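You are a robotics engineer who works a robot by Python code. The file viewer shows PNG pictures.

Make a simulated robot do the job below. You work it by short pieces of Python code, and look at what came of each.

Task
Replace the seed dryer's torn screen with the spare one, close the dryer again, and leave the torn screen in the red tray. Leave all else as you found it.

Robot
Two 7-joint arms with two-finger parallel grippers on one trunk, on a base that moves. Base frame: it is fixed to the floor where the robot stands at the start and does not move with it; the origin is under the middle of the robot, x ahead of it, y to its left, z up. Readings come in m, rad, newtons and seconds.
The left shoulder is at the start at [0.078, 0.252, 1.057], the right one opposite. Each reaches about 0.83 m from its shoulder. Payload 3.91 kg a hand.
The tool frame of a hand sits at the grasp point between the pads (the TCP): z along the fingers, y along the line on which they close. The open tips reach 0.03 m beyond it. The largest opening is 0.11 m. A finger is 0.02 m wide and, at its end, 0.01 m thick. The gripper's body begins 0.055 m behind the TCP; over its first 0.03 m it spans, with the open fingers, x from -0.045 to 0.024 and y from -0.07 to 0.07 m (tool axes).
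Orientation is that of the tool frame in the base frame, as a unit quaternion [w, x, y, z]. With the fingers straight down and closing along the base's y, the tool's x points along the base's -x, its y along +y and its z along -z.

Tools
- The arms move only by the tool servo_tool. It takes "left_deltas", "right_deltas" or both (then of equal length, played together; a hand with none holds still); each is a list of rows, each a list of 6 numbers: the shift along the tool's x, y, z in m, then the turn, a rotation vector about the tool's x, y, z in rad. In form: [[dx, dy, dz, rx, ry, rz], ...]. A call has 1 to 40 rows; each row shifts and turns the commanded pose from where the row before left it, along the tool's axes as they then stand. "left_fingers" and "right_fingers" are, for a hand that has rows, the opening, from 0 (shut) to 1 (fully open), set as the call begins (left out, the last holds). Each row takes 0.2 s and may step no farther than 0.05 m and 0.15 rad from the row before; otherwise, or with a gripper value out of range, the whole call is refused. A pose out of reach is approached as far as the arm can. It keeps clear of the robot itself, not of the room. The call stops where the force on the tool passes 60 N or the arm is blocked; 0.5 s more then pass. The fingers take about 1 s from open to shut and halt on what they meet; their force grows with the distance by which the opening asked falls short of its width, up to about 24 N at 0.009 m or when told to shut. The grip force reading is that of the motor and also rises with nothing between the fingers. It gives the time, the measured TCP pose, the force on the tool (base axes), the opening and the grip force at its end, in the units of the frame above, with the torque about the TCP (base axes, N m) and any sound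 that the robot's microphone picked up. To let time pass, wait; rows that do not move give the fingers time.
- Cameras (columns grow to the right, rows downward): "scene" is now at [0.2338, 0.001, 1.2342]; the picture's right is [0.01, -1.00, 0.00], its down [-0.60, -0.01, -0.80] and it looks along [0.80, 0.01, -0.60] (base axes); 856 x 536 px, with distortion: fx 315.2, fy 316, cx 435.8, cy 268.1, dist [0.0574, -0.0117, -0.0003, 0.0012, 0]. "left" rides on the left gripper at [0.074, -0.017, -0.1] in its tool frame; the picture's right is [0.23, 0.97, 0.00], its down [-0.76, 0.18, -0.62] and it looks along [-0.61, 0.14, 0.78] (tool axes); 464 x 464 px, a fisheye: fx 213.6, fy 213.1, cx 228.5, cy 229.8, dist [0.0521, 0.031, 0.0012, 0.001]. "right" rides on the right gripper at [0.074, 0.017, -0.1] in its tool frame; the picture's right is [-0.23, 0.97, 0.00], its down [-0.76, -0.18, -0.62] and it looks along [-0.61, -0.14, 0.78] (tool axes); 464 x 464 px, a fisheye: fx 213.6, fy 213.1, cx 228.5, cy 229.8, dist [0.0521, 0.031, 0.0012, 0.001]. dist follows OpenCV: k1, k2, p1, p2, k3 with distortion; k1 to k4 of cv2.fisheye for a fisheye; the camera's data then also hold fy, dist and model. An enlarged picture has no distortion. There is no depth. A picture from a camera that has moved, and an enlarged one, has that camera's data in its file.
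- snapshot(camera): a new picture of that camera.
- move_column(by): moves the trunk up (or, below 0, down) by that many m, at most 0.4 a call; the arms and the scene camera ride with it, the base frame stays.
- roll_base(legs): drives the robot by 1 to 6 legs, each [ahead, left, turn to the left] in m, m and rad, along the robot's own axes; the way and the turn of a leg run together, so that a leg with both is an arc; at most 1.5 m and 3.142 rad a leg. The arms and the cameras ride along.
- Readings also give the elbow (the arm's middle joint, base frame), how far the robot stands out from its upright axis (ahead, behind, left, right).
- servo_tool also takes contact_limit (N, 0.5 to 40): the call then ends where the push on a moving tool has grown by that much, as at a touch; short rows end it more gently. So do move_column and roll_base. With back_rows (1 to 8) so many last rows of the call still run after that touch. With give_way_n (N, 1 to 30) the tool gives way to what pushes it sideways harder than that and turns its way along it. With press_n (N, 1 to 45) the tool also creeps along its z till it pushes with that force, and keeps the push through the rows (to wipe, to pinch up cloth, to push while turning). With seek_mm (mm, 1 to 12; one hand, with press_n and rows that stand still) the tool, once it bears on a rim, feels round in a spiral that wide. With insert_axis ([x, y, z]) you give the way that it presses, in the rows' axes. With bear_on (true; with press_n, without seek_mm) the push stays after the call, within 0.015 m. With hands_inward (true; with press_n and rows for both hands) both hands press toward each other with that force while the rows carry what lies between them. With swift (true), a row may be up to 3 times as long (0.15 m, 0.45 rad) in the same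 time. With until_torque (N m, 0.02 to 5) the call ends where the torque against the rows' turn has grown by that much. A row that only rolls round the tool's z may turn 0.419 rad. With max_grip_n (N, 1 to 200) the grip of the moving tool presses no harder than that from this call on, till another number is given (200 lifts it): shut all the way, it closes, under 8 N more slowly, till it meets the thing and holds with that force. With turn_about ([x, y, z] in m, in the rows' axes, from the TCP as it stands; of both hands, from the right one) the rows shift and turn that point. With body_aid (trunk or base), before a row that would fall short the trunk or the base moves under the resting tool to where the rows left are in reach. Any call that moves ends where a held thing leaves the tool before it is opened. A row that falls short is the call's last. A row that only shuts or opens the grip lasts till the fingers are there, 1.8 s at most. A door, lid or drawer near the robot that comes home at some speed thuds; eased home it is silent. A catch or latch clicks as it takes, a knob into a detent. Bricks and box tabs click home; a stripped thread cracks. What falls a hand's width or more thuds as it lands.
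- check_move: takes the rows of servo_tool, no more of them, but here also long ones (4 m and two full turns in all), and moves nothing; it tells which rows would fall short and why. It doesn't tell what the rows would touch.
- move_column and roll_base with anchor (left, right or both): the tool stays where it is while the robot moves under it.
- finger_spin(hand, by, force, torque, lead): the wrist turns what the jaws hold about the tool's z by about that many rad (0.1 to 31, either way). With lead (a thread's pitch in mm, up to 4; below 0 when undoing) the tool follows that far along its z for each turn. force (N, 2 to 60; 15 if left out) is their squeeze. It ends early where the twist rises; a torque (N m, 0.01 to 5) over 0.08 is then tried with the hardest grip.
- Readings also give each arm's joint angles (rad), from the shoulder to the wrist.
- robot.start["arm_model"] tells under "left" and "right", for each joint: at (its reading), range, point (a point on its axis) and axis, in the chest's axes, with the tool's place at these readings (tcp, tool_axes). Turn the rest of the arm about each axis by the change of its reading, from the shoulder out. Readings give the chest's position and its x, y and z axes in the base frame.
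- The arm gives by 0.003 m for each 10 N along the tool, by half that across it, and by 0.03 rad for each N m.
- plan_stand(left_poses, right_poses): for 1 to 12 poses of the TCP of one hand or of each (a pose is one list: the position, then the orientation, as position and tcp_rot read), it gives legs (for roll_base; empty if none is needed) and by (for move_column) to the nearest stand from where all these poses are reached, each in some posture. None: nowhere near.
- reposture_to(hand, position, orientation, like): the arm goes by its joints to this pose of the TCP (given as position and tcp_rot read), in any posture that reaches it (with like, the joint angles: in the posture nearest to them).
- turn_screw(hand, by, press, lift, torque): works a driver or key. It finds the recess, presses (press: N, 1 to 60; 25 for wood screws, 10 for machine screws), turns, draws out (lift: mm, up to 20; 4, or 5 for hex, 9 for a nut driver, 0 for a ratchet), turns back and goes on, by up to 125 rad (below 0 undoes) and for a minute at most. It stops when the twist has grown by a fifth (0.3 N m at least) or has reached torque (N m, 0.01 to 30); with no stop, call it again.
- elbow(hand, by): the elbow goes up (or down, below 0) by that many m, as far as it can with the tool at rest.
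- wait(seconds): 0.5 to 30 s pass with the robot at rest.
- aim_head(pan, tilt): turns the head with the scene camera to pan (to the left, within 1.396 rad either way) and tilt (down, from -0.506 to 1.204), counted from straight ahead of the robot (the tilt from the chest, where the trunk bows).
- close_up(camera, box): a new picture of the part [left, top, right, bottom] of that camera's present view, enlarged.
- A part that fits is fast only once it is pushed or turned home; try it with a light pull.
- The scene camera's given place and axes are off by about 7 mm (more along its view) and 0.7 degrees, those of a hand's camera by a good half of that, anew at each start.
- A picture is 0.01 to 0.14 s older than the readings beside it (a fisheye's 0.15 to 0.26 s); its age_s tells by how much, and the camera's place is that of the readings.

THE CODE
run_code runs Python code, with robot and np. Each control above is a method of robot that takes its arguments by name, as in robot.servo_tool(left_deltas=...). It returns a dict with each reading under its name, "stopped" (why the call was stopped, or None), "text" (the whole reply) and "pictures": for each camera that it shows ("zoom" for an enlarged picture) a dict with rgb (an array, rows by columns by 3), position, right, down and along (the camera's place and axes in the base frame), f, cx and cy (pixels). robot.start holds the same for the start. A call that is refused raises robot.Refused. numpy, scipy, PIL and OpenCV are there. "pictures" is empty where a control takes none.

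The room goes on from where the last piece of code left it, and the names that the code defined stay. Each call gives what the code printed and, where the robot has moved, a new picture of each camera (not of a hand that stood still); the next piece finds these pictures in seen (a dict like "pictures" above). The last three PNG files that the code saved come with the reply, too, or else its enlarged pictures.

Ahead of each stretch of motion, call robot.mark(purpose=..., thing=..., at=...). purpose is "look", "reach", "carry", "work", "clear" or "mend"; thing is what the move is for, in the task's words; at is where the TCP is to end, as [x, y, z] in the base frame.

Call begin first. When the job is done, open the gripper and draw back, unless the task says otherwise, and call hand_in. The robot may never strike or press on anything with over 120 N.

Request:
begin()

```text
The code runs in /workdir/runs/start0.
time: 0.0
left_position: [0.4392, 0.2218, 1.0901]
left_tcp_rot: [0.0, 0.0, 1.0, 0.0]
left_contact_force: [-0.2, 0.7, 0.2]
left_wrist_torque: [0.01, 0.0, -0.03]
left_gripper_width: 0.1101
left_gripper_force: 0.0
left_joint angles: [2.426, 0.791, -1.227, 1.885, -1.178, 2.011, -1.923]
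left_elbow: [0.3204, 0.4676, 1.1374]
right_position: [0.3371, -0.1394, 1.0476]
right_tcp_rot: [0.001, 0.0, 1.0, 0.0]
right_contact_force: [0.4, -1.0, 0.5]
right_wrist_torque: [-0.01, 0.03, -0.03]
right_gripper_width: 0.1099
right_gripper_force: 0.0
right_joint angles: [2.211, 0.572, -0.983, 2.231, -1.105, 2.011, -1.358]
right_elbow: [0.3673, -0.4089, 1.0953]
trunk travel left (down, up): [-0.319, 0.195]
robot x, y, heading: [-0.0004, -0.0016, -0.003]
stands out: [0.486, 0.313, 0.543, 0.487]
chest position: [0.0605, -0.0003, 1.0676]
chest axes: [[0.8427, 0.0, -0.5383], [0.0, 1.0, 0.0], [0.5383, 0.0, 0.8427]]
head pan, tilt: [0.01, 0.644]
at 0 s; pictures: scene, right, left
```

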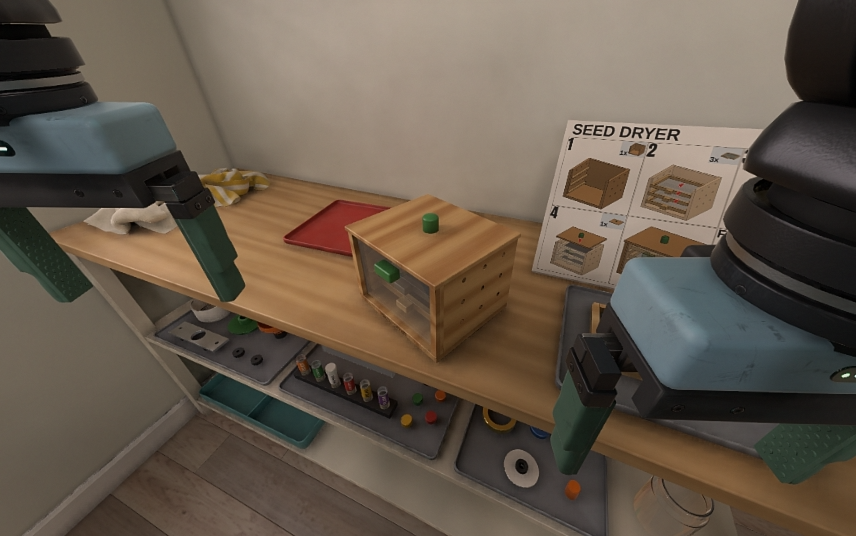

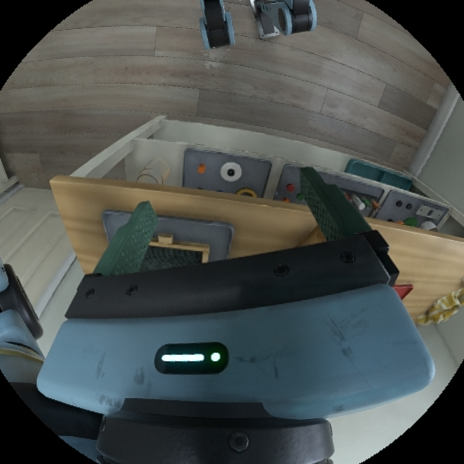

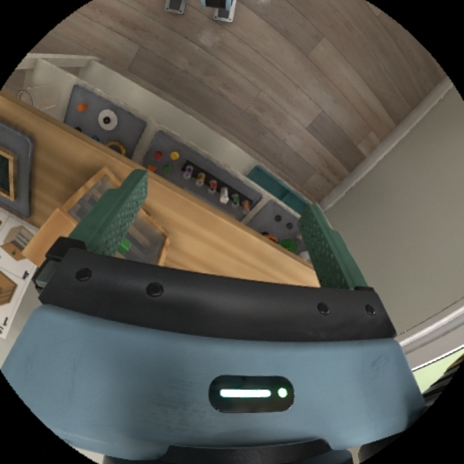

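```python
from PIL import Image
print(robot.start.keys())
for k,v in robot.start['pictures'].items():
    print(k,{a:b for a,b in v.items() if a!='rgb'})
r=robot.close_up(camera="scene",box=[520,110,770,300])
Image.fromarray(r['pictures']['zoom']['rgb']).save('a.png')
r=robot.close_up(camera="scene",box=[330,185,540,370])
Image.fromarray(r['pictures']['zoom']['rgb']).save('b.png')
print({a:b for a,b in r['pictures']['zoom'].items() if a!='rgb'}, r['pictures']['zoom']['rgb'].shape)
print(robot.start['arm_model'])
```

```text
dict_keys(['stopped', 'text', 'time', 'left_position', 'left_tcp_rot', 'left_contact_force', 'left_wrist_torque', 'left_gripper_width', 'left_gripper_force', 'left_joint angles', 'left_elbow', 'right_position', 'right_tcp_rot', 'right_contact_force', 'right_wrist_torque', 'right_gripper_width', 'right_gripper_force', 'right_joint angles', 'right_elbow', 'trunk travel left (down, up)', 'robot x, y, heading', 'stands out', 'chest position', 'chest axes', 'head pan, tilt', 'pictures', 'arm_model'])
scene {'position': array([2.3380e-01, 1.0000e-03, 1.2342e+00]), 'right': array([ 0.0113, -0.9999,  0.    ]), 'down': array([-0.6   , -0.0068, -0.8   ]), 'along': array([ 0.8  ,  0.009, -0.6  ]), 'f': 315.2, 'cx': 435.8, 'cy': 268.1, 'fy': 316.0, 'dist': array([ 0.0574, -0.0117, -0.0003,  0.0012,  0.    ]), 'model': 'radial', 'age_s': 0.044}
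right {'position': array([ 0.2654, -0.123 ,  1.1481]), 'right': array([ 2.269e-01,  9.739e-01, -7.000e-04]), 'down': array([ 0.7607, -0.1769,  0.6246]), 'along': array([ 0.6082, -0.1423, -0.781 ]), 'f': 213.6, 'cx': 228.5, 'cy': 229.8, 'fy': 213.1, 'dist': array([0.0521, 0.031 , 0.0012, 0.001 ]), 'model': 'fisheye', 'age_s': 0.223}
left {'position': array([0.3672, 0.2046, 1.1885]), 'right': array([-0.2281,  0.9736, -0.001 ]), 'down': array([0.761 , 0.1789, 0.6236]), 'along': array([ 0.6073,  0.1414, -0.7818]), 'f': 213.6, 'cx': 228.5, 'cy': 229.8, 'fy': 213.1, 'dist': array([0.0521, 0.031 , 0.0012, 0.001 ]), 'model': 'fisheye', 'age_s': 0.19}
{'position': array([2.3380e-01, 1.0000e-03, 1.2342e+00]), 'right': array([ 0.0113, -0.9999,  0.    ]), 'down': array([-0.6   , -0.0068, -0.8   ]), 'along': array([ 0.8  ,  0.009, -0.6  ]), 'f': 921.0, 'cx': 430.5, 'cy': 241.2, 'age_s': 0.044} (537, 856, 3)
{'left': {'at': [2.42531, 0.79133, -1.22766, 1.8853, -1.17722, 2.00992, -1.92265], 'range': [[-1.15192, 2.96706], [-0.40143, 2.56563], [-2.56563, 2.56563], [0.03491, 2.51327], [-2.86234, 2.86234], [-2.00713, 2.00713], [-3.00197, 3.00197]], 'point': [[0.02, 0.182, 0.0], [0.02, 0.252, 0.0], [0.0661, 0.323, 0.0529], [0.1792, 0.4689, 0.1982], [0.1974, 0.3995, 0.2718], [0.2045, 0.2221, 0.3818], [0.2341, 0.2221, 0.3355]], 'axis': [[0.0, -1.0, 0.0], [-0.7543, 0.0, 0.6566], [-0.4615, -0.7113, -0.5301], [0.8674, -0.2365, -0.4378], [-0.0341, 0.8495, -0.5265], [0.7911, 0.3449, 0.5052], [-0.5383, 0.0002, 0.8427]], 'slides': [False, False, False, False, False, False, False], 'tcp': [0.3068, 0.222, 0.2217], 'tool_axes': [[-0.8427, -0.0002, -0.5383], [-0.0001, 1.0, -0.0003], [0.5383, -0.0002, -0.8427]]}, 'right': {'at': [2.21168, 0.57194, -0.98314, 2.2314, -1.10462, 2.00992, -1.35752], 'range':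 [[-1.15192, 2.96706], [-0.40143, 2.56563], [-2.56563, 2.56563], [0.03491, 2.51327], [-2.86234, 2.86234], [-2.00713, 2.00713], [-3.00197, 3.00197]], 'point': [[0.02, -0.182, 0.0], [0.02, -0.252, 0.0], [0.0873, -0.306, 0.0502], [0.2452, -0.4111, 0.1887], [0.2234, -0.3241, 0.2388], [0.1418, -0.1393, 0.2921], [0.1715, -0.1393, 0.2458]], 'axis': [[0.0, -1.0, 0.0], [0.5979, 0.0, -0.8016], [0.674, -0.5412, 0.5027], [-0.7381, -0.4662, 0.4877], [-0.3902, 0.8847, 0.2551], [-0.8234, -0.2114, -0.5266], [0.5387, 0.0, -0.8425]], 'slides': [False, False, False, False, False, False, False], 'tcp': [0.2442, -0.1393, 0.1321], 'tool_axes': [[-0.8425, 0.0002, -0.5387], [0.0002, 1.0, 0.0001], [0.5387, 0.0, -0.8425]]}}
at 0 s; pictures: a.png, b.png
```

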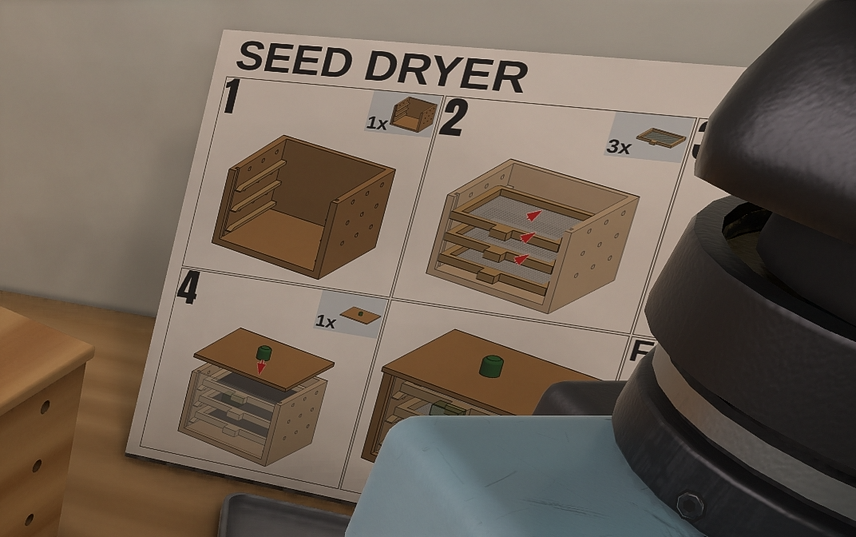

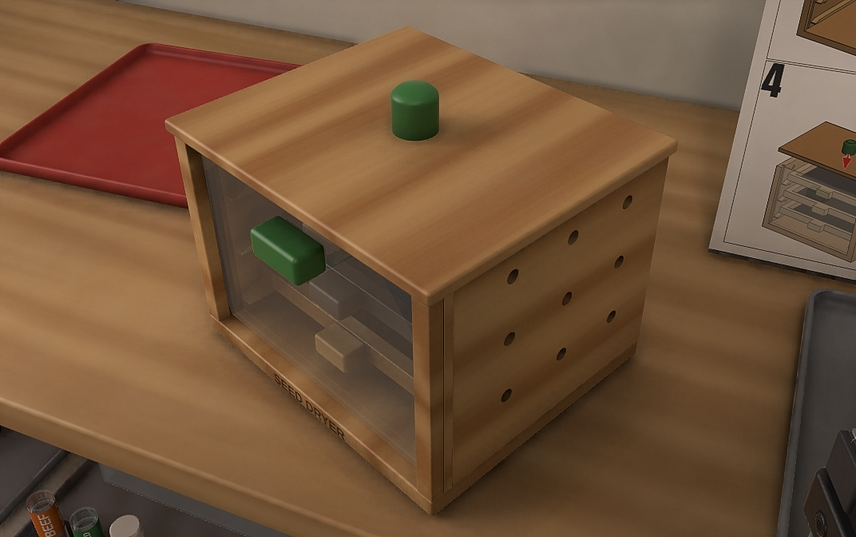

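```python
import cv2
from scipy.spatial.transform import Rotation as Rot
def ray(p,u,v):
    f=p['f']; fy=p.get('fy',f); m=p.get('model',None)
    K=np.array([[f,0,p['cx']],[0,fy,p['cy']],[0,0,1.]])
    pt=np.array([[[u,v]]],float)
    if m=='fisheye': x,y=cv2.fisheye.undistortPoints(pt,K,np.array(p['dist'],float))[0,0]
    elif m is not None: x,y=cv2.undistortPoints(pt,K,np.array(p['dist'],float))[0,0]
    else: x,y=(u-p['cx'])/f,(v-p['cy'])/fy
    d=x*np.array(p['right'])+y*np.array(p['down'])+np.array(p['along'])
    return np.array(p['position'],float),d/np.linalg.norm(d)
def onz(p,u,v,z):
    o,d=ray(p,u,v); return o+d*(z-o[2])/d[2]
def proj(p,X):
    X=np.atleast_2d(np.array(X,float))-p['position']
    c=np.stack([X@p['right'],X@p['down'],X@p['along']],1)
    f=p['f']; fy=p.get('fy',f); m=p.get('model',None)
    K=np.array([[f,0,p['cx']],[0,fy,p['cy']],[0,0,1.]])
    if m=='fisheye': return cv2.fisheye.projectPoints(c[None],np.zeros(3),np.zeros(3),K,np.array(p['dist'],float))[0][0]
    D=np.array(p['dist'],float) if m else np.zeros(5)
    return cv2.projectPoints(c,np.zeros(3),np.zeros(3),K,D)[0][:,0]
def tri(obs):
    A=np.zeros((3,3));b=np.zeros(3);rs=[]
    for p,u,v in obs:
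        o,d=ray(p,u,v);M=np.eye(3)-np.outer(d,d);A+=M;b+=M@o;rs.append((o,M))
    X=np.linalg.solve(A,b)
    return X,[round(float(np.linalg.norm(M@(X-o))),4) for o,M in rs]
def zoom(cam,box,name):
    p=robot.close_up(camera=cam,box=box)['pictures']['zoom']
    Image.fromarray(p['rgb']).save(name); return p
np.set_printoptions(precision=4,suppress=True)
S0=robot.start['pictures']
zs0=r['pictures']['zoom']
zl0=zoom('left',[0,130,200,330],'a.png')
zr0=zoom('right',[80,160,260,310],'b.png')
zs1=zoom('scene',[260,170,420,280],'c.png')
```

```text
at 0 s; pictures: a.png, b.png, c.png
```

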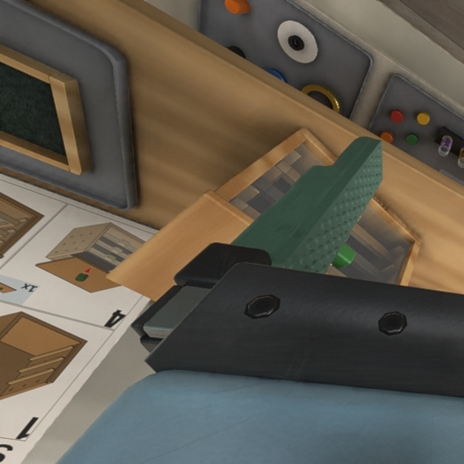

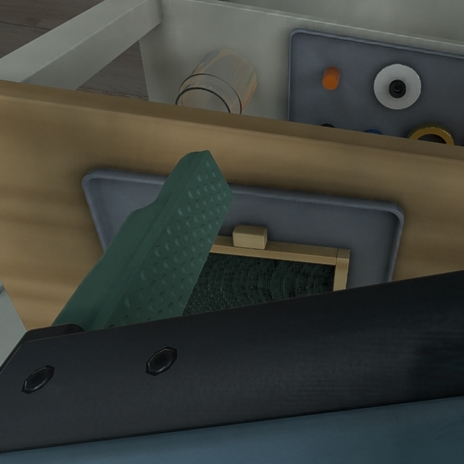

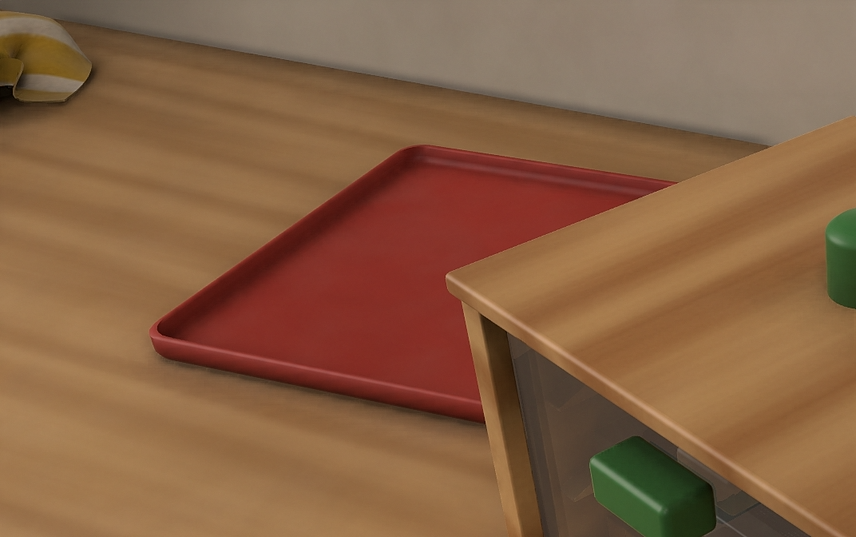

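```python
for n,a,b in [('botFR',(433,515),(303,128)),('botFL',(213,330),(421,239)),('lidFR',(428,297),(208,194)),('lidBR',(677,143),(108,277))]:
    print(n,tri([(zs0,*a),(zl0,*b)]))
for z in (0.93,0.94,0.95):
    P=[onz(zs0,*uv,z) for uv in [(165,122),(428,296),(678,142),(408,27)]]
    print(z,P,[np.linalg.norm(P[i]-P[(i+1)%4]) for i in range(4)])
zs2=zoom('scene',[345,235,455,345],'a.png')
zs3=zoom('scene',[530,260,700,440],'b.png')
zs4=zoom('scene',[540,195,720,300],'c.png')
```

```text
botFR (array([0.5479, 0.0013, 0.8202]), [0.0058, 0.0058])
botFL (array([0.6894, 0.1493, 0.8232]), [0.0047, 0.0047])
lidFR (array([0.545 , 0.0047, 0.9752]), [0.0041, 0.0041])
lidBR (array([ 0.68  , -0.1316,  0.9726]), [0.0029, 0.0029])
0.93 [array([0.7696, 0.1837, 0.93  ]), array([0.5928, 0.0063, 0.93  ]), array([ 0.7475, -0.1523,  0.93  ]), array([0.9241, 0.0267, 0.93  ])] [np.float64(0.25041007879377686), np.float64(0.22155405443606319), np.float64(0.251470626683137), np.float64(0.22021692574924231)]
0.94 [array([0.752 , 0.1777, 0.94  ]), array([0.581 , 0.0061, 0.94  ]), array([ 0.7306, -0.1473,  0.94  ]), array([0.9014, 0.0259, 0.94  ])] [np.float64(0.24217832077951737), np.float64(0.21427088367879626), np.float64(0.24320400516166657), np.float64(0.21297771057010897)]
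0.95 [array([0.7344, 0.1717, 0.95  ]), array([0.5692, 0.006 , 0.95  ]), array([ 0.7137, -0.1422,  0.95  ]), array([0.8787, 0.025 , 0.95  ])] [np.float64(0.23394656276525774), np.float64(0.20698771292152915), np.float64(0.23493738364019587), np.float64(0.20573849539097538)]
at 0 s; pictures: a.png, b.png, c.png
```

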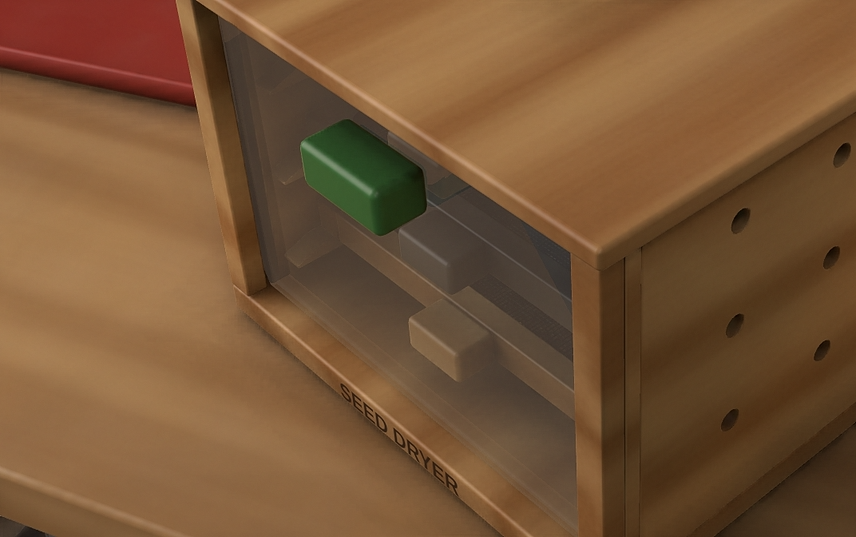

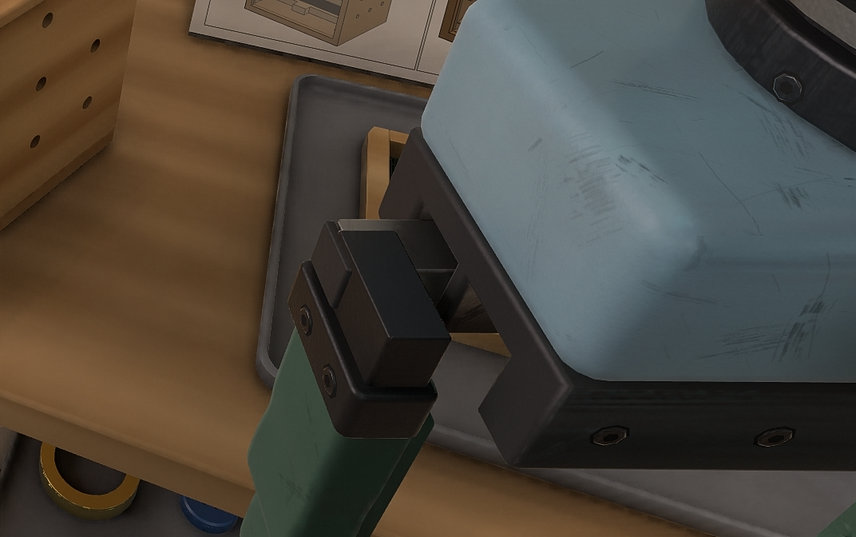

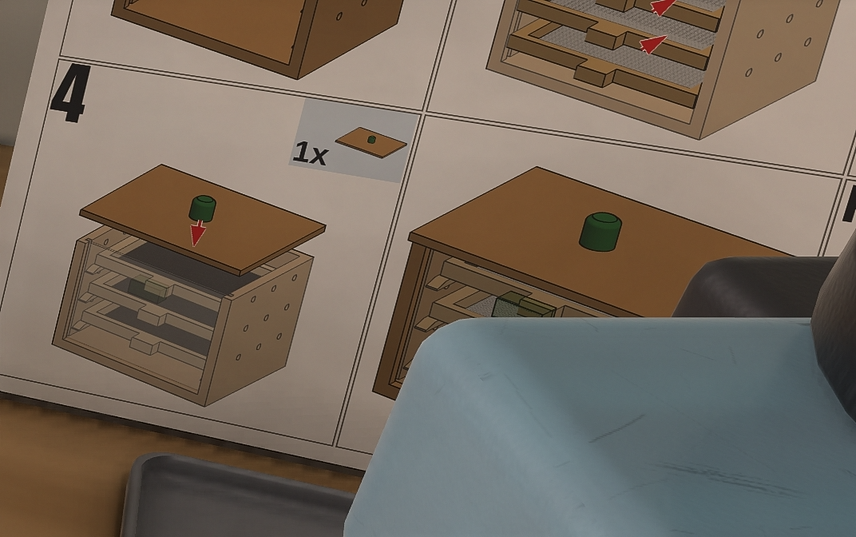

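```python
def ortho(p,z,xr=(0.1,1.3),yr=(-0.7,1.2),s=600,name='a.png',grid=0.1):
    xs=np.arange(xr[1],xr[0],-1/s);ys=np.arange(yr[1],yr[0],-1/s)
    X,Y=np.meshgrid(xs,ys,indexing='ij')
    P=np.stack([X.ravel(),Y.ravel(),np.full(X.size,z)],1)
    uv=proj(p,P).reshape(*X.shape,2).astype(np.float32)
    c=(P-p['position']); dep=c@p['along']
    bad=(dep/np.linalg.norm(c,axis=1)<0.45).reshape(X.shape); uv[bad]=-10
    im=cv2.remap(np.ascontiguousarray(p['rgb']),uv[...,0],uv[...,1],cv2.INTER_LINEAR)
    for x in np.arange(np.ceil(xr[0]/grid)*grid,xr[1],grid):
        r_=int((xr[1]-x)*s);cv2.line(im,(0,r_),(im.shape[1],r_),(0,255,255),1);cv2.putText(im,'%.2f'%x,(2,r_-2),0,0.4,(255,255,0))
    for y in np.arange(np.ceil(yr[0]/grid)*grid,yr[1],grid):
        c_=int((yr[1]-y)*s);cv2.line(im,(c_,0),(c_,im.shape[0]),(0,255,255),1);cv2.putText(im,'%.2f'%y,(c_+2,12),0,0.4,(255,255,0))
    Image.fromarray(im).save(name)
ortho(S0['scene'],0.82,name='a.png');ortho(S0['right'],0.82,name='b.png');ortho(S0['left'],0.82,name='c.png')
```

```text
at 0 s; pictures: a.png, b.png, c.png
```

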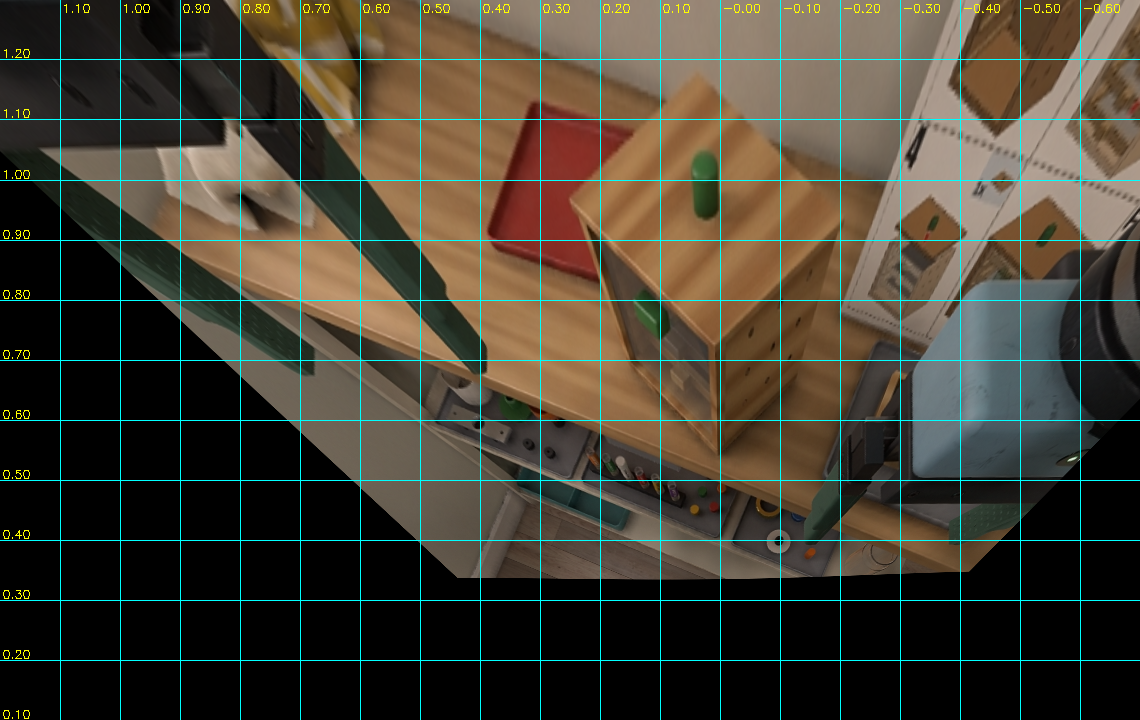

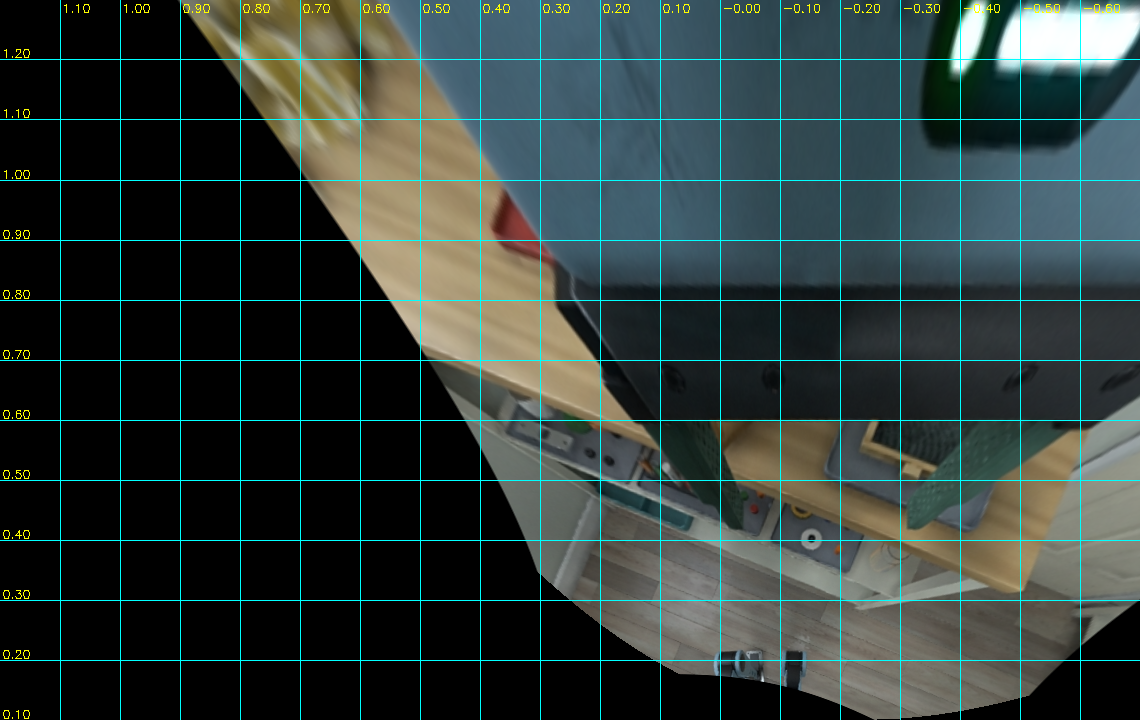

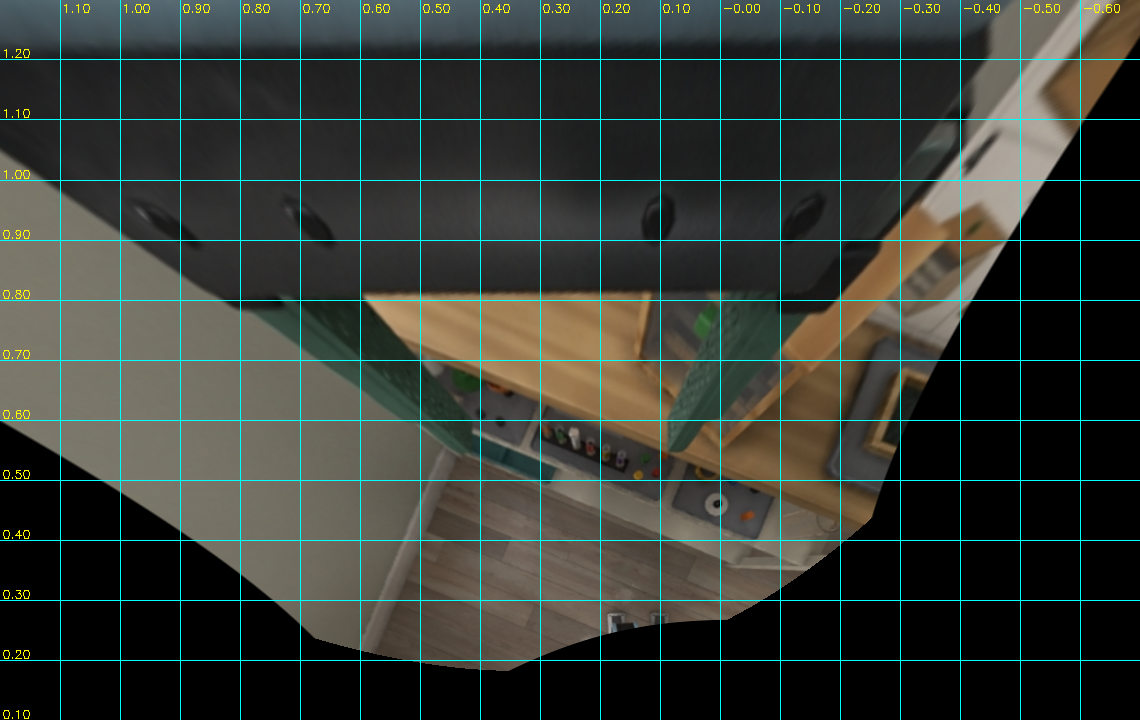

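```python
ZL=0.975
P=[onz(zs0,*uv,ZL) for uv in [(165,122),(428,296),(678,142),(408,27)]]
print(P,[np.linalg.norm(P[i]-P[(i+1)%4]) for i in range(4)])
C=np.mean(P,0); b_=(P[0]-P[1]+P[3]-P[2]); b_/=np.linalg.norm(b_); a_=(P[2]-P[1]+P[3]-P[0]); a_/=np.linalg.norm(a_)
print(C,np.degrees(np.arctan2(a_[1],a_[0])),np.degrees(np.arctan2(b_[1],b_[0])))
def onplane(p,u,v,X0,n):
    o,d=ray(p,u,v); return o+d*((X0-o)@n)/(d@n)
def loc(X): return np.array([(X-C)@a_,(X-C)@b_,X[2]])
print('knob top',loc(onplane(zs0,415,92,C,b_)),'base',loc(onz(zs0,415,128,ZL)),'dia',np.linalg.norm(onz(zs0,392,128,ZL)-onz(zs0,438,128,ZL)))
# handle front-face top edge midpoint lies on the mid plane
for n,uv in [('handle front top mid',(338,167)),('handle front bot mid',(342,209)),('handle back top mid',(386,145)),('tab low front top',(433,335)),('tab low front bot',(436,363)),('tab low back top',(467,317)),('tab mid front top',(424,247)),('tab mid front bot',(426,277))]:
    print(n,loc(onplane(zs2,*uv,C,b_)))
zt=onplane(zs2,338,167,C,b_)[2]; print('handle w',loc(onz(zs2,300,143,zt)),loc(onz(zs2,378,194,zt)))
zt=onplane(zs2,433,335,C,b_)[2]; print('tab w',loc(onz(zs2,409,317,zt)),loc(onz(zs2,458,354,zt)))
def Rtool(yaw,pitch):
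    # fingers point along yaw (deg), pitch deg below level; camera (tool +x) on top
    y,p=np.radians(yaw),np.radians(pitch)
    h=np.array([np.cos(y),np.sin(y),0]);z=h*np.cos(p)+np.array([0,0,-np.sin(p)]);x=h*np.sin(p)+np.array([0,0,np.cos(p)])
    return np.stack([x,np.cross(z,x),z],1)
def q_of(R): q=Rot.from_matrix(R).as_quat(); return [q[3],q[0],q[1],q[2]]
def R_of(q): return Rot.from_quat([q[1],q[2],q[3],q[0]]).as_matrix()
print(Rtool(0,90), R_of([0,0,1,0]))
```

```text
[array([0.6903, 0.1566, 0.975 ]), array([0.5397, 0.0055, 0.975 ]), array([ 0.6715, -0.1296,  0.975 ]), array([0.8219, 0.0229, 0.975 ])] [np.float64(0.21336716772960873), np.float64(0.1887797860283615), np.float64(0.21427082983651927), np.float64(0.18764045744314145)]
[0.6809 0.0139 0.975 ] -45.58901749208021 45.246176112485436
knob top [-0.0008 -0.      1.    ] base [0.0023 0.0037 0.975 ] dia 0.025804625072567235
handle front top mid [-0.1021 -0.      0.9506]
handle front bot mid [-0.1026 -0.      0.9345]
handle back top mid [-0.0838  0.      0.9495]
tab low front top [-0.0724 -0.      0.8611]
tab low front bot [-0.0721  0.      0.8474]
tab low back top [-0.0568 -0.      0.8596]
tab mid front top [-0.0728  0.      0.9015]
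tab mid front bot [-0.0731 -0.      0.8885]
handle w [-0.1033  0.0183  0.9506] [-0.1014 -0.0191  0.9506]
tab w [-0.0727  0.0131  0.8611] [-0.0721 -0.0134  0.8611]
[[ 1.  0.  0.]
 [ 0. -1.  0.]
 [ 0.  0. -1.]] [[-1.  0.  0.]
 [ 0.  1.  0.]
 [ 0.  0. -1.]]
at 0 s; pictures: none, as the robot has not moved
```

```python
YAW=-45.2
A=np.array([np.cos(np.radians(YAW)),np.sin(np.radians(YAW)),0]);B=np.array([-A[1],A[0],0]);Z=np.array([0,0,1.])
def D(a,b,z): return np.array([C[0],C[1],0])+a*A+b*B+z*Z
def tcp(tip,R): return np.array(tip)-0.03*R[:,2]
def pose(tip,R): return [float(x) for x in list(tcp(tip,R))+q_of(R)]
print('spare tab',onz(zr0,250,239,0.837),'frame corner',onz(zr0,350,256,0.837),onz(zr0,215,243,0.837))
print('red',[onz(zs1,*uv,0.833) for uv in [(147,335),(412,143),(678,182),(482,403)]])
def Rside(yaw):
    y=np.radians(yaw);z=np.array([np.cos(y),np.sin(y),0]);x=np.array([-np.sin(y),np.cos(y),0]);return np.stack([x,np.cross(z,x),z],1)
LP=[pose(D(0,0,0.985),Rtool(-10,45)),pose([0.84,0.51,0.845],Rtool(14,45)),pose(D(-0.062,0,0.857),Rtool(YAW,33)),pose(D(-0.26,0,0.857),Rtool(YAW,33)),pose(D(-0.26,0,0.94),Rtool(YAW,33)),pose([0.885,0.26,0.835],Rtool(-21,33)),pose([0.52,-0.325,0.835],Rtool(-21,33))]
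RP=[pose(D(-0.092,0,0.943),Rside(0)),pose(D(-0.092,0,1.10),Rside(0))]
r=robot.plan_stand(left_poses=LP,right_poses=RP);print(r['text'])
for i,p in enumerate(LP): print(i,robot.plan_stand(left_poses=[p])['text'])
for i,p in enumerate(RP): print(i,robot.plan_stand(right_poses=[p])['text'])
```

```text
spare tab [ 0.5036 -0.3069  0.837 ] frame corner [ 0.5434 -0.2266  0.837 ] [ 0.501  -0.3392  0.837 ]
red [array([0.882 , 0.3753, 0.833 ]), array([1.1043, 0.3023, 0.833 ]), array([1.0533, 0.1345, 0.833 ]), array([0.8244, 0.1971, 0.833 ])]
legs: None
by: None
0 legs: []
by: 0.0
1 legs: [[0.15, 0.0, 0.0]]
by: 0.0
2 legs: []
by: 0.0
3 legs: []
by: 0.0
4 legs: []
by: 0.0
5 legs: [[0.15, 0.0, 0.0]]
by: 0.0
6 legs: [[0.0, -0.15, 0.0]]
by: 0.0
0 legs: []
by: 0.0
1 legs: []
by: 0.0
at 0 s; pictures: scene
```

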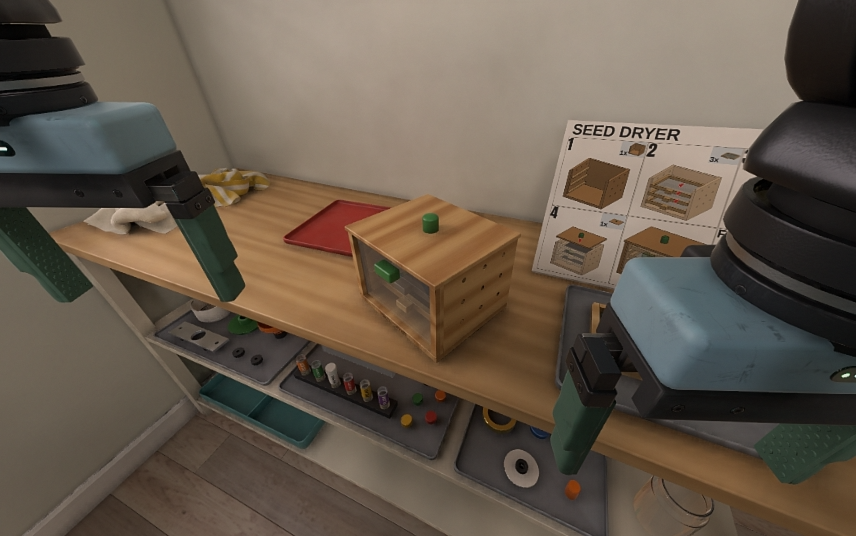

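```python
from scipy.optimize import least_squares
AM=robot.start['arm_model']
def fk(hand,q,cp,cR):
    m=AM[hand];R=np.eye(3);t=np.zeros(3);pts=[]
    for i in range(7):
        p=np.array(m['point'][i]);ax=np.array(m['axis'][i]);ax=ax/np.linalg.norm(ax)
        pts.append(cp+cR@(R@p+t))
        Ri=Rot.from_rotvec(ax*(q[i]-m['at'][i])).as_matrix()
        t=t+R@(p-Ri@p);R=R@Ri
    return cp+cR@(R@np.array(m['tcp'])+t),cR@R@np.array(m['tool_axes']).T,pts
st=robot.start
cp0=np.array(st['chest position']);cR0=np.array(st['chest axes']).T
for h in ('left','right'):
    p,R,pts=fk(h,st[h+'_joint angles'],cp0,cR0);print(p,R,np.array(pts))
    for e in (0.035,0.25,0.5,1,2.5):
        q=np.array(st[h+'_joint angles']);q[3]=e;pts=fk(h,q,cp0,cR0)[2];print(e,np.linalg.norm(pts[5]-pts[1]))
def rows_between(p0,R0,p1,R1):
    return [float(x) for x in list(R0.T@(p1-p0))+list(Rot.from_matrix(R0.T@R1).as_rotvec())]
pl=np.array(st['left_position']);Rl=R_of(st['left_tcp_rot'])
for i in (1,5,6):
    p=np.array(LP[i][:3]);R=R_of(LP[i][3:])
    print(i,robot.check_move(left_deltas=[rows_between(pl,Rl,p,R)])['text'])
```

```text
[0.4384 0.2218 1.0897] [[-0.9999 -0.      0.0014]
 [ 0.      1.      0.0006]
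 [-0.0014  0.0006 -0.9999]] [[0.0774 0.1817 1.0568]
 [0.0774 0.2517 1.0568]
 [0.1447 0.3227 1.0767]
 [0.3182 0.4685 1.1384]
 [0.3731 0.3991 1.1907]
 [0.4382 0.2218 1.2797]
 [0.4383 0.2218 1.2248]]
0.035 0.6409491853235704
0.25 0.642481102619014
0.5 0.6349537098615862
1 0.5904984249757358
2.5 0.2598107358487171
[ 0.3376 -0.1398  1.0474] [[-1.      0.0003  0.0002]
 [ 0.0003  1.     -0.0007]
 [-0.0002 -0.0007 -1.    ]] [[ 0.0774 -0.1823  1.0568]
 [ 0.0774 -0.2523  1.0568]
 [ 0.1611 -0.3063  1.0629]
 [ 0.3687 -0.4114  1.0944]
 [ 0.3774 -0.3244  1.1484]
 [ 0.3375 -0.1396  1.2373]
 [ 0.3376 -0.1397  1.1823]]
0.035 0.6408810765599049
0.25 0.642419082781583
0.5 0.6348997552651684
1 0.5904629150548021
2.5 0.2598310974646144
1 left hand would fall short: row 1 (row 1: joint 6, 7 at its end (1 is at the shoulder); short by 0.385 m and 2.147 rad; the last pose is in reach with the trunk moved by -0.05 m; with body_aid the robot looks for a place from which the rows are in reach)
5 left hand would fall short: row 1 (row 1: the arm is stretched; short by 0.004 m and 0.017 rad; the last pose is in reach with the trunk moved by -0.05 m; with body_aid the robot looks for a place from which the rows are in reach)
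6 left hand would fall short: row 1 (row 1: the arm would meet the other arm; short by 0.178 m and 0.855 rad; no clear posture reaches the last pose from here; it does with the base 0.0 m ahead and -0.1 to the left; with body_aid the robot looks for a place from which the rows are in reach)
at 0 s; pictures: scene
```

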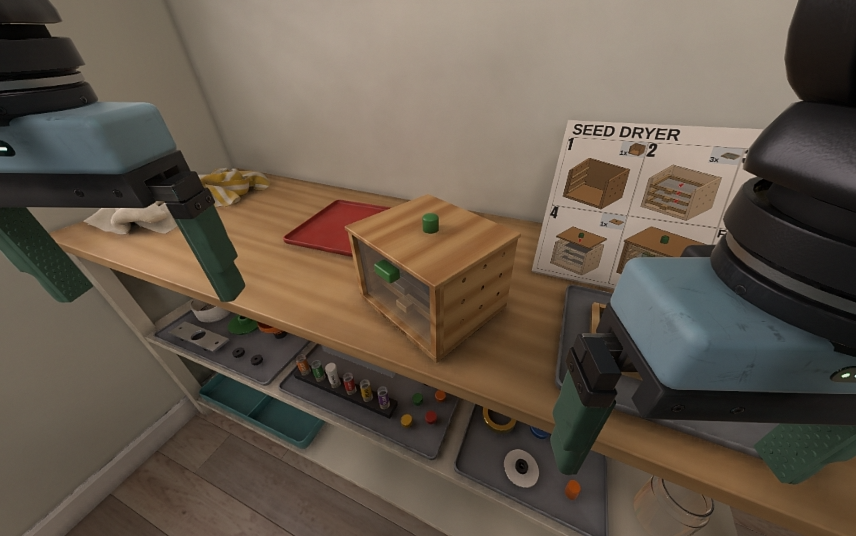

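```python
import time
def Rz(d): return Rot.from_euler('z',d,degrees=True).as_matrix()
def xf(p,bx,by,hd):
    R=Rz(hd).T; return [float(x) for x in list(R@(np.array(p[:3])-[bx,by,0]))+q_of(R@R_of(p[3:]))]
LP=[pose(D(0,0,0.985),Rtool(-5,40)),pose([0.842,0.527,0.845],Rtool(19,40)),pose(D(-0.062,0,0.857),Rtool(YAW,33)),pose(D(-0.25,0,0.857),Rtool(YAW,33)),pose(D(-0.25,0,0.94),Rtool(YAW,33)),pose([0.875,0.265,0.835],Rtool(-18,33)),pose([0.512,-0.31,0.835],Rtool(-21,33))]
RP=[pose(D(-0.092,0,0.943),Rside(3)),pose(D(-0.092,0,1.10),Rside(3))]
t0=time.time()
for hd in (-10,-15,-20,-25):
    for sx,sy in [(0.10,0.25),(0.11,0.22),(0.12,0.25),(0.125,0.21)]:
        bx,by,_=np.array([sx,sy,0])-Rz(hd)@[0.078,0.252,0]
        res=[]
        for p in LP:
            r=robot.plan_stand(left_poses=[xf(p,bx,by,hd)]);res.append(int(r['legs']==[] and r['by']==0))
        for p in RP:
            r=robot.plan_stand(right_poses=[xf(p,bx,by,hd)]);res.append(int(r['legs']==[] and r['by']==0))
        print(hd,sx,sy,round(bx,3),round(by,3),res,round(time.time()-t0))
        if time.time()-t0>100: break
```

```text
-10 0.1 0.25 -0.021 0.015 [1, 0, 1, 1, 1, 0, 0, 0, 0] 3
-10 0.11 0.22 -0.011 -0.015 [1, 0, 1, 1, 1, 0, 0, 0, 0] 5
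-10 0.12 0.25 -0.001 0.015 [1, 0, 1, 1, 1, 0, 0, 0, 0] 7
-10 0.125 0.21 0.004 -0.025 [1, 0, 1, 1, 1, 0, 1, 0, 0] 10
-15 0.1 0.25 -0.041 0.027 [1, 0, 1, 1, 1, 0, 0, 0, 0] 12
-15 0.11 0.22 -0.031 -0.003 [1, 0, 1, 1, 1, 0, 0, 0, 0] 15
-15 0.12 0.25 -0.021 0.027 [1, 0, 1, 1, 1, 0, 0, 1, 0] 17
-15 0.125 0.21 -0.016 -0.013 [1, 0, 1, 1, 1, 0, 1, 0, 0] 20
-20 0.1 0.25 -0.059 0.04 [1, 0, 1, 1, 1, 0, 0, 0, 0] 22
-20 0.11 0.22 -0.049 0.01 [1, 0, 1, 1, 1, 0, 0, 0, 0] 25
-20 0.12 0.25 -0.039 0.04 [1, 0, 1, 1, 1, 0, 0, 0, 0] 27
-20 0.125 0.21 -0.034 -0.0 [1, 0, 1, 1, 1, 0, 1, 0, 0] 29
-25 0.1 0.25 -0.077 0.055 [1, 0, 1, 1, 1, 0, 0, 0, 0] 32
-25 0.11 0.22 -0.067 0.025 [1, 0, 1, 1, 1, 0, 0, 0, 0] 34
-25 0.12 0.25 -0.057 0.055 [1, 0, 1, 1, 1, 0, 0, 0, 0] 36
-25 0.125 0.21 -0.052 0.015 [1, 0, 1, 1, 1, 0, 1, 0, 0] 39
at 0 s; pictures: scene
```

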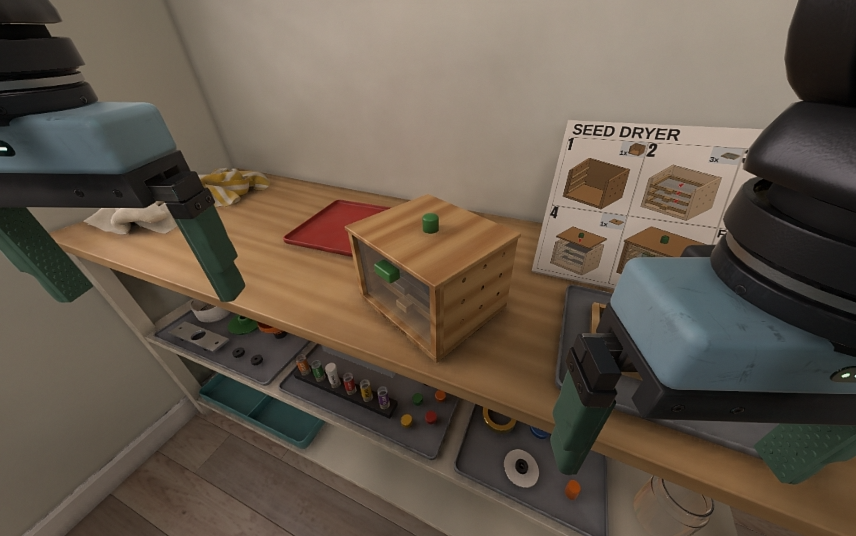

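```python
from scipy.spatial.transform import Slerp
from scipy.interpolate import PchipInterpolator
ST=dict(robot.start); LOG=[]
def upd(r,show=True):
    for k,v in r.items():
        if k not in('pictures',): ST[k]=v
    if show:
        print('stopped:',r.get('stopped'),'t',r.get('time'))
        for h in ('left','right'):
            if h+'_position' in r: print(h,'tip',tip(h),'F',r[h+'_contact_force'],'T',r[h+'_wrist_torque'],'w',r[h+'_gripper_width'],'g',r[h+'_gripper_force'],'q',r[h+'_joint angles'],'el',r[h+'_elbow'])
        print('base',r.get('robot x, y, heading'),'chest',r.get('chest position'))
    return r
def cur(h): return np.array(ST[h+'_position'],float),R_of(ST[h+'_tcp_rot'])
def tip(h): p,R=cur(h); return p+0.03*R[:,2]
robot.mark(purpose='reach',thing="seed dryer's lid",at=[0.471,0.142,1.09])
r=upd(robot.roll_base(legs=[[0,0,-0.17]]));print(r['text'])
S1=r['pictures']
```

```text
stopped: None t 1.2
left tip [0.4707 0.1432 1.0593] F [-0.3, -0.1, -0.4] T [-0.01, -0.02, -0.04] w 0.1101 g 0.1 q [2.426, 0.791, -1.227, 1.885, -1.176, 2.011, -1.923] el [0.3948, 0.407, 1.138]
right tip [ 0.3084 -0.194   1.0171] F [-0.6, 0.4, 0.2] T [-0.02, 0.03, 0.0] w 0.1099 g 0.1 q [2.211, 0.572, -0.983, 2.232, -1.105, 2.009, -1.358] el [0.2941, -0.4658, 1.0944]
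base [-0.0037, 0.0001, -0.173] chest [0.0591, -0.0098, 1.0687]
time: 1.2
left_position: [0.4707, 0.1431, 1.0893]
left_tcp_rot: [0.0, 0.087, 0.996, 0.001]
left_contact_force: [-0.3, -0.1, -0.4]
left_wrist_torque: [-0.01, -0.02, -0.04]
left_gripper_width: 0.1101
left_gripper_force: 0.1
left_joint angles: [2.426, 0.791, -1.227, 1.885, -1.176, 2.011, -1.923]
left_elbow: [0.3948, 0.407, 1.138]
right_position: [0.3084, -0.1941, 1.0471]
right_tcp_rot: [0.0, 0.086, 0.996, 0.001]
right_contact_force: [-0.6, 0.4, 0.2]
right_wrist_torque: [-0.02, 0.03, 0.0]
right_gripper_width: 0.1099
right_gripper_force: 0.1
right_joint angles: [2.211, 0.572, -0.983, 2.232, -1.105, 2.009, -1.358]
right_elbow: [0.2941, -0.4658, 1.0944]
trunk travel left (down, up): [-0.319, 0.195]
robot x, y, heading: [-0.0037, 0.0001, -0.173]
stands out: [0.486, 0.313, 0.543, 0.486]
chest position: [0.0591, -0.0098, 1.0687]
chest axes: [[0.8302, -0.1451, -0.5383], [0.172, 0.9851, -0.0003], [0.5303, -0.0923, 0.8428]]
head pan, tilt: [0.012, 0.644]
at 1 s; pictures: scene, right, left
```

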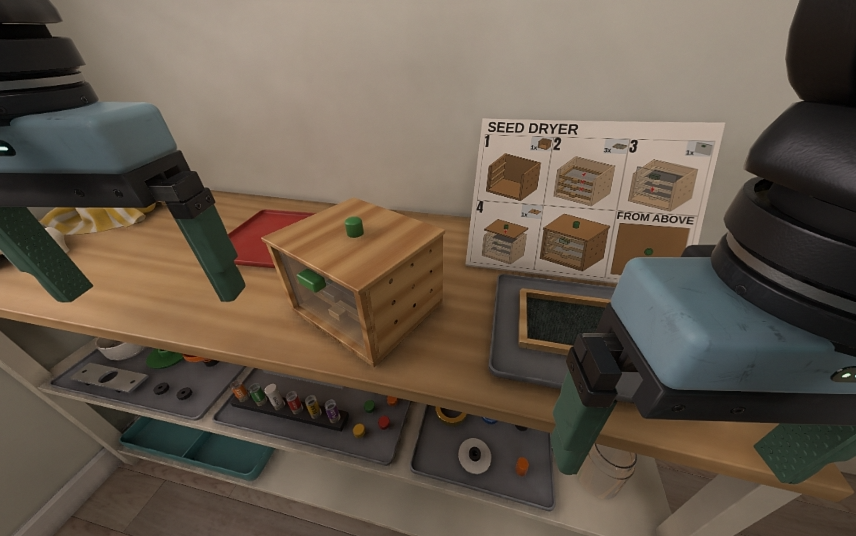

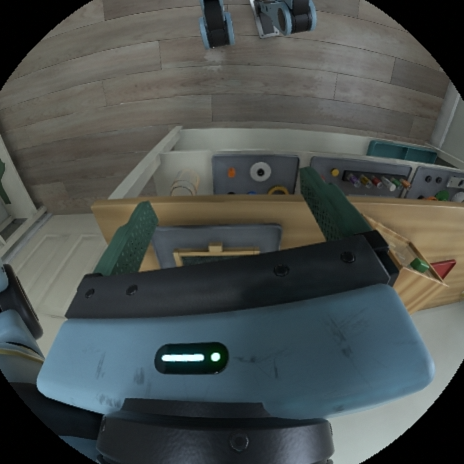

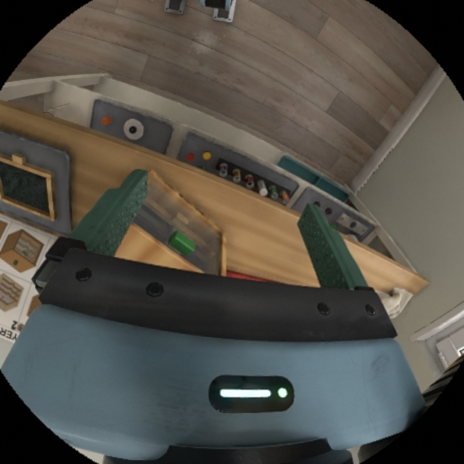

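```python
z=zoom('scene',[600,130,730,280],'a.png')
zs5=zoom('scene',[485,265,645,395],'b.png')
zl1=zoom('left',[120,165,240,285],'c.png')
```

```text
at 1 s; pictures: a.png, b.png, c.png
```

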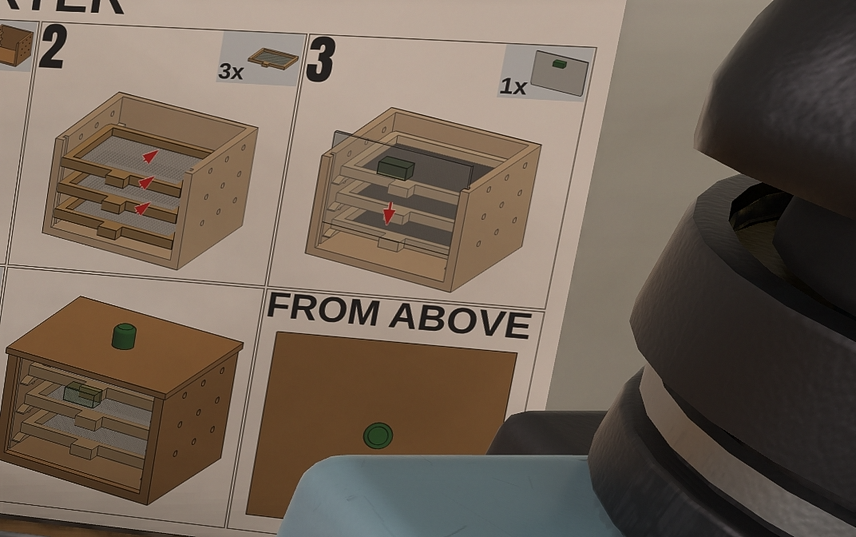

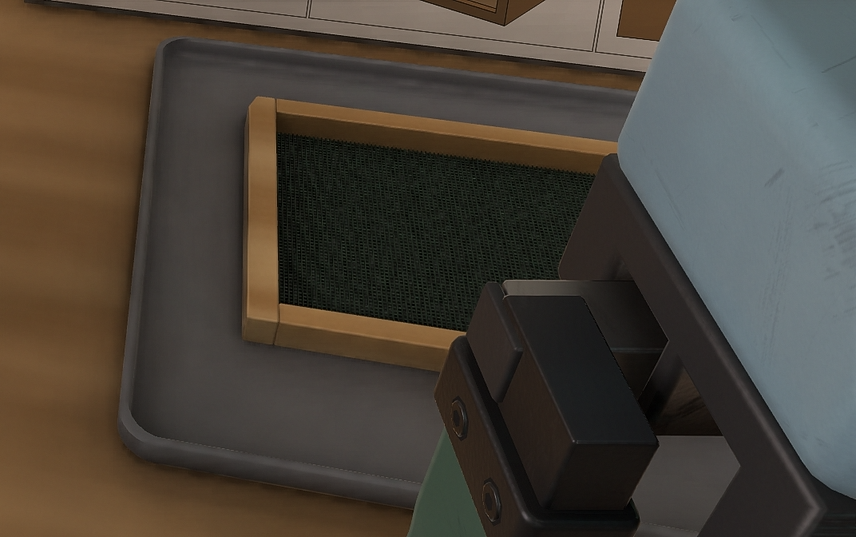

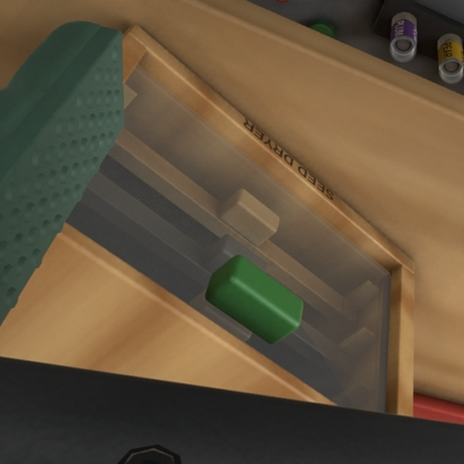

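```python
zs6=zoom('scene',[250,190,460,372],'a.png')
zr1=zoom('right',[350,205,464,319],'b.png')
zr2=zoom('right',[150,190,290,330],'c.png')
```

```text
at 1 s; pictures: a.png, b.png, c.png
```

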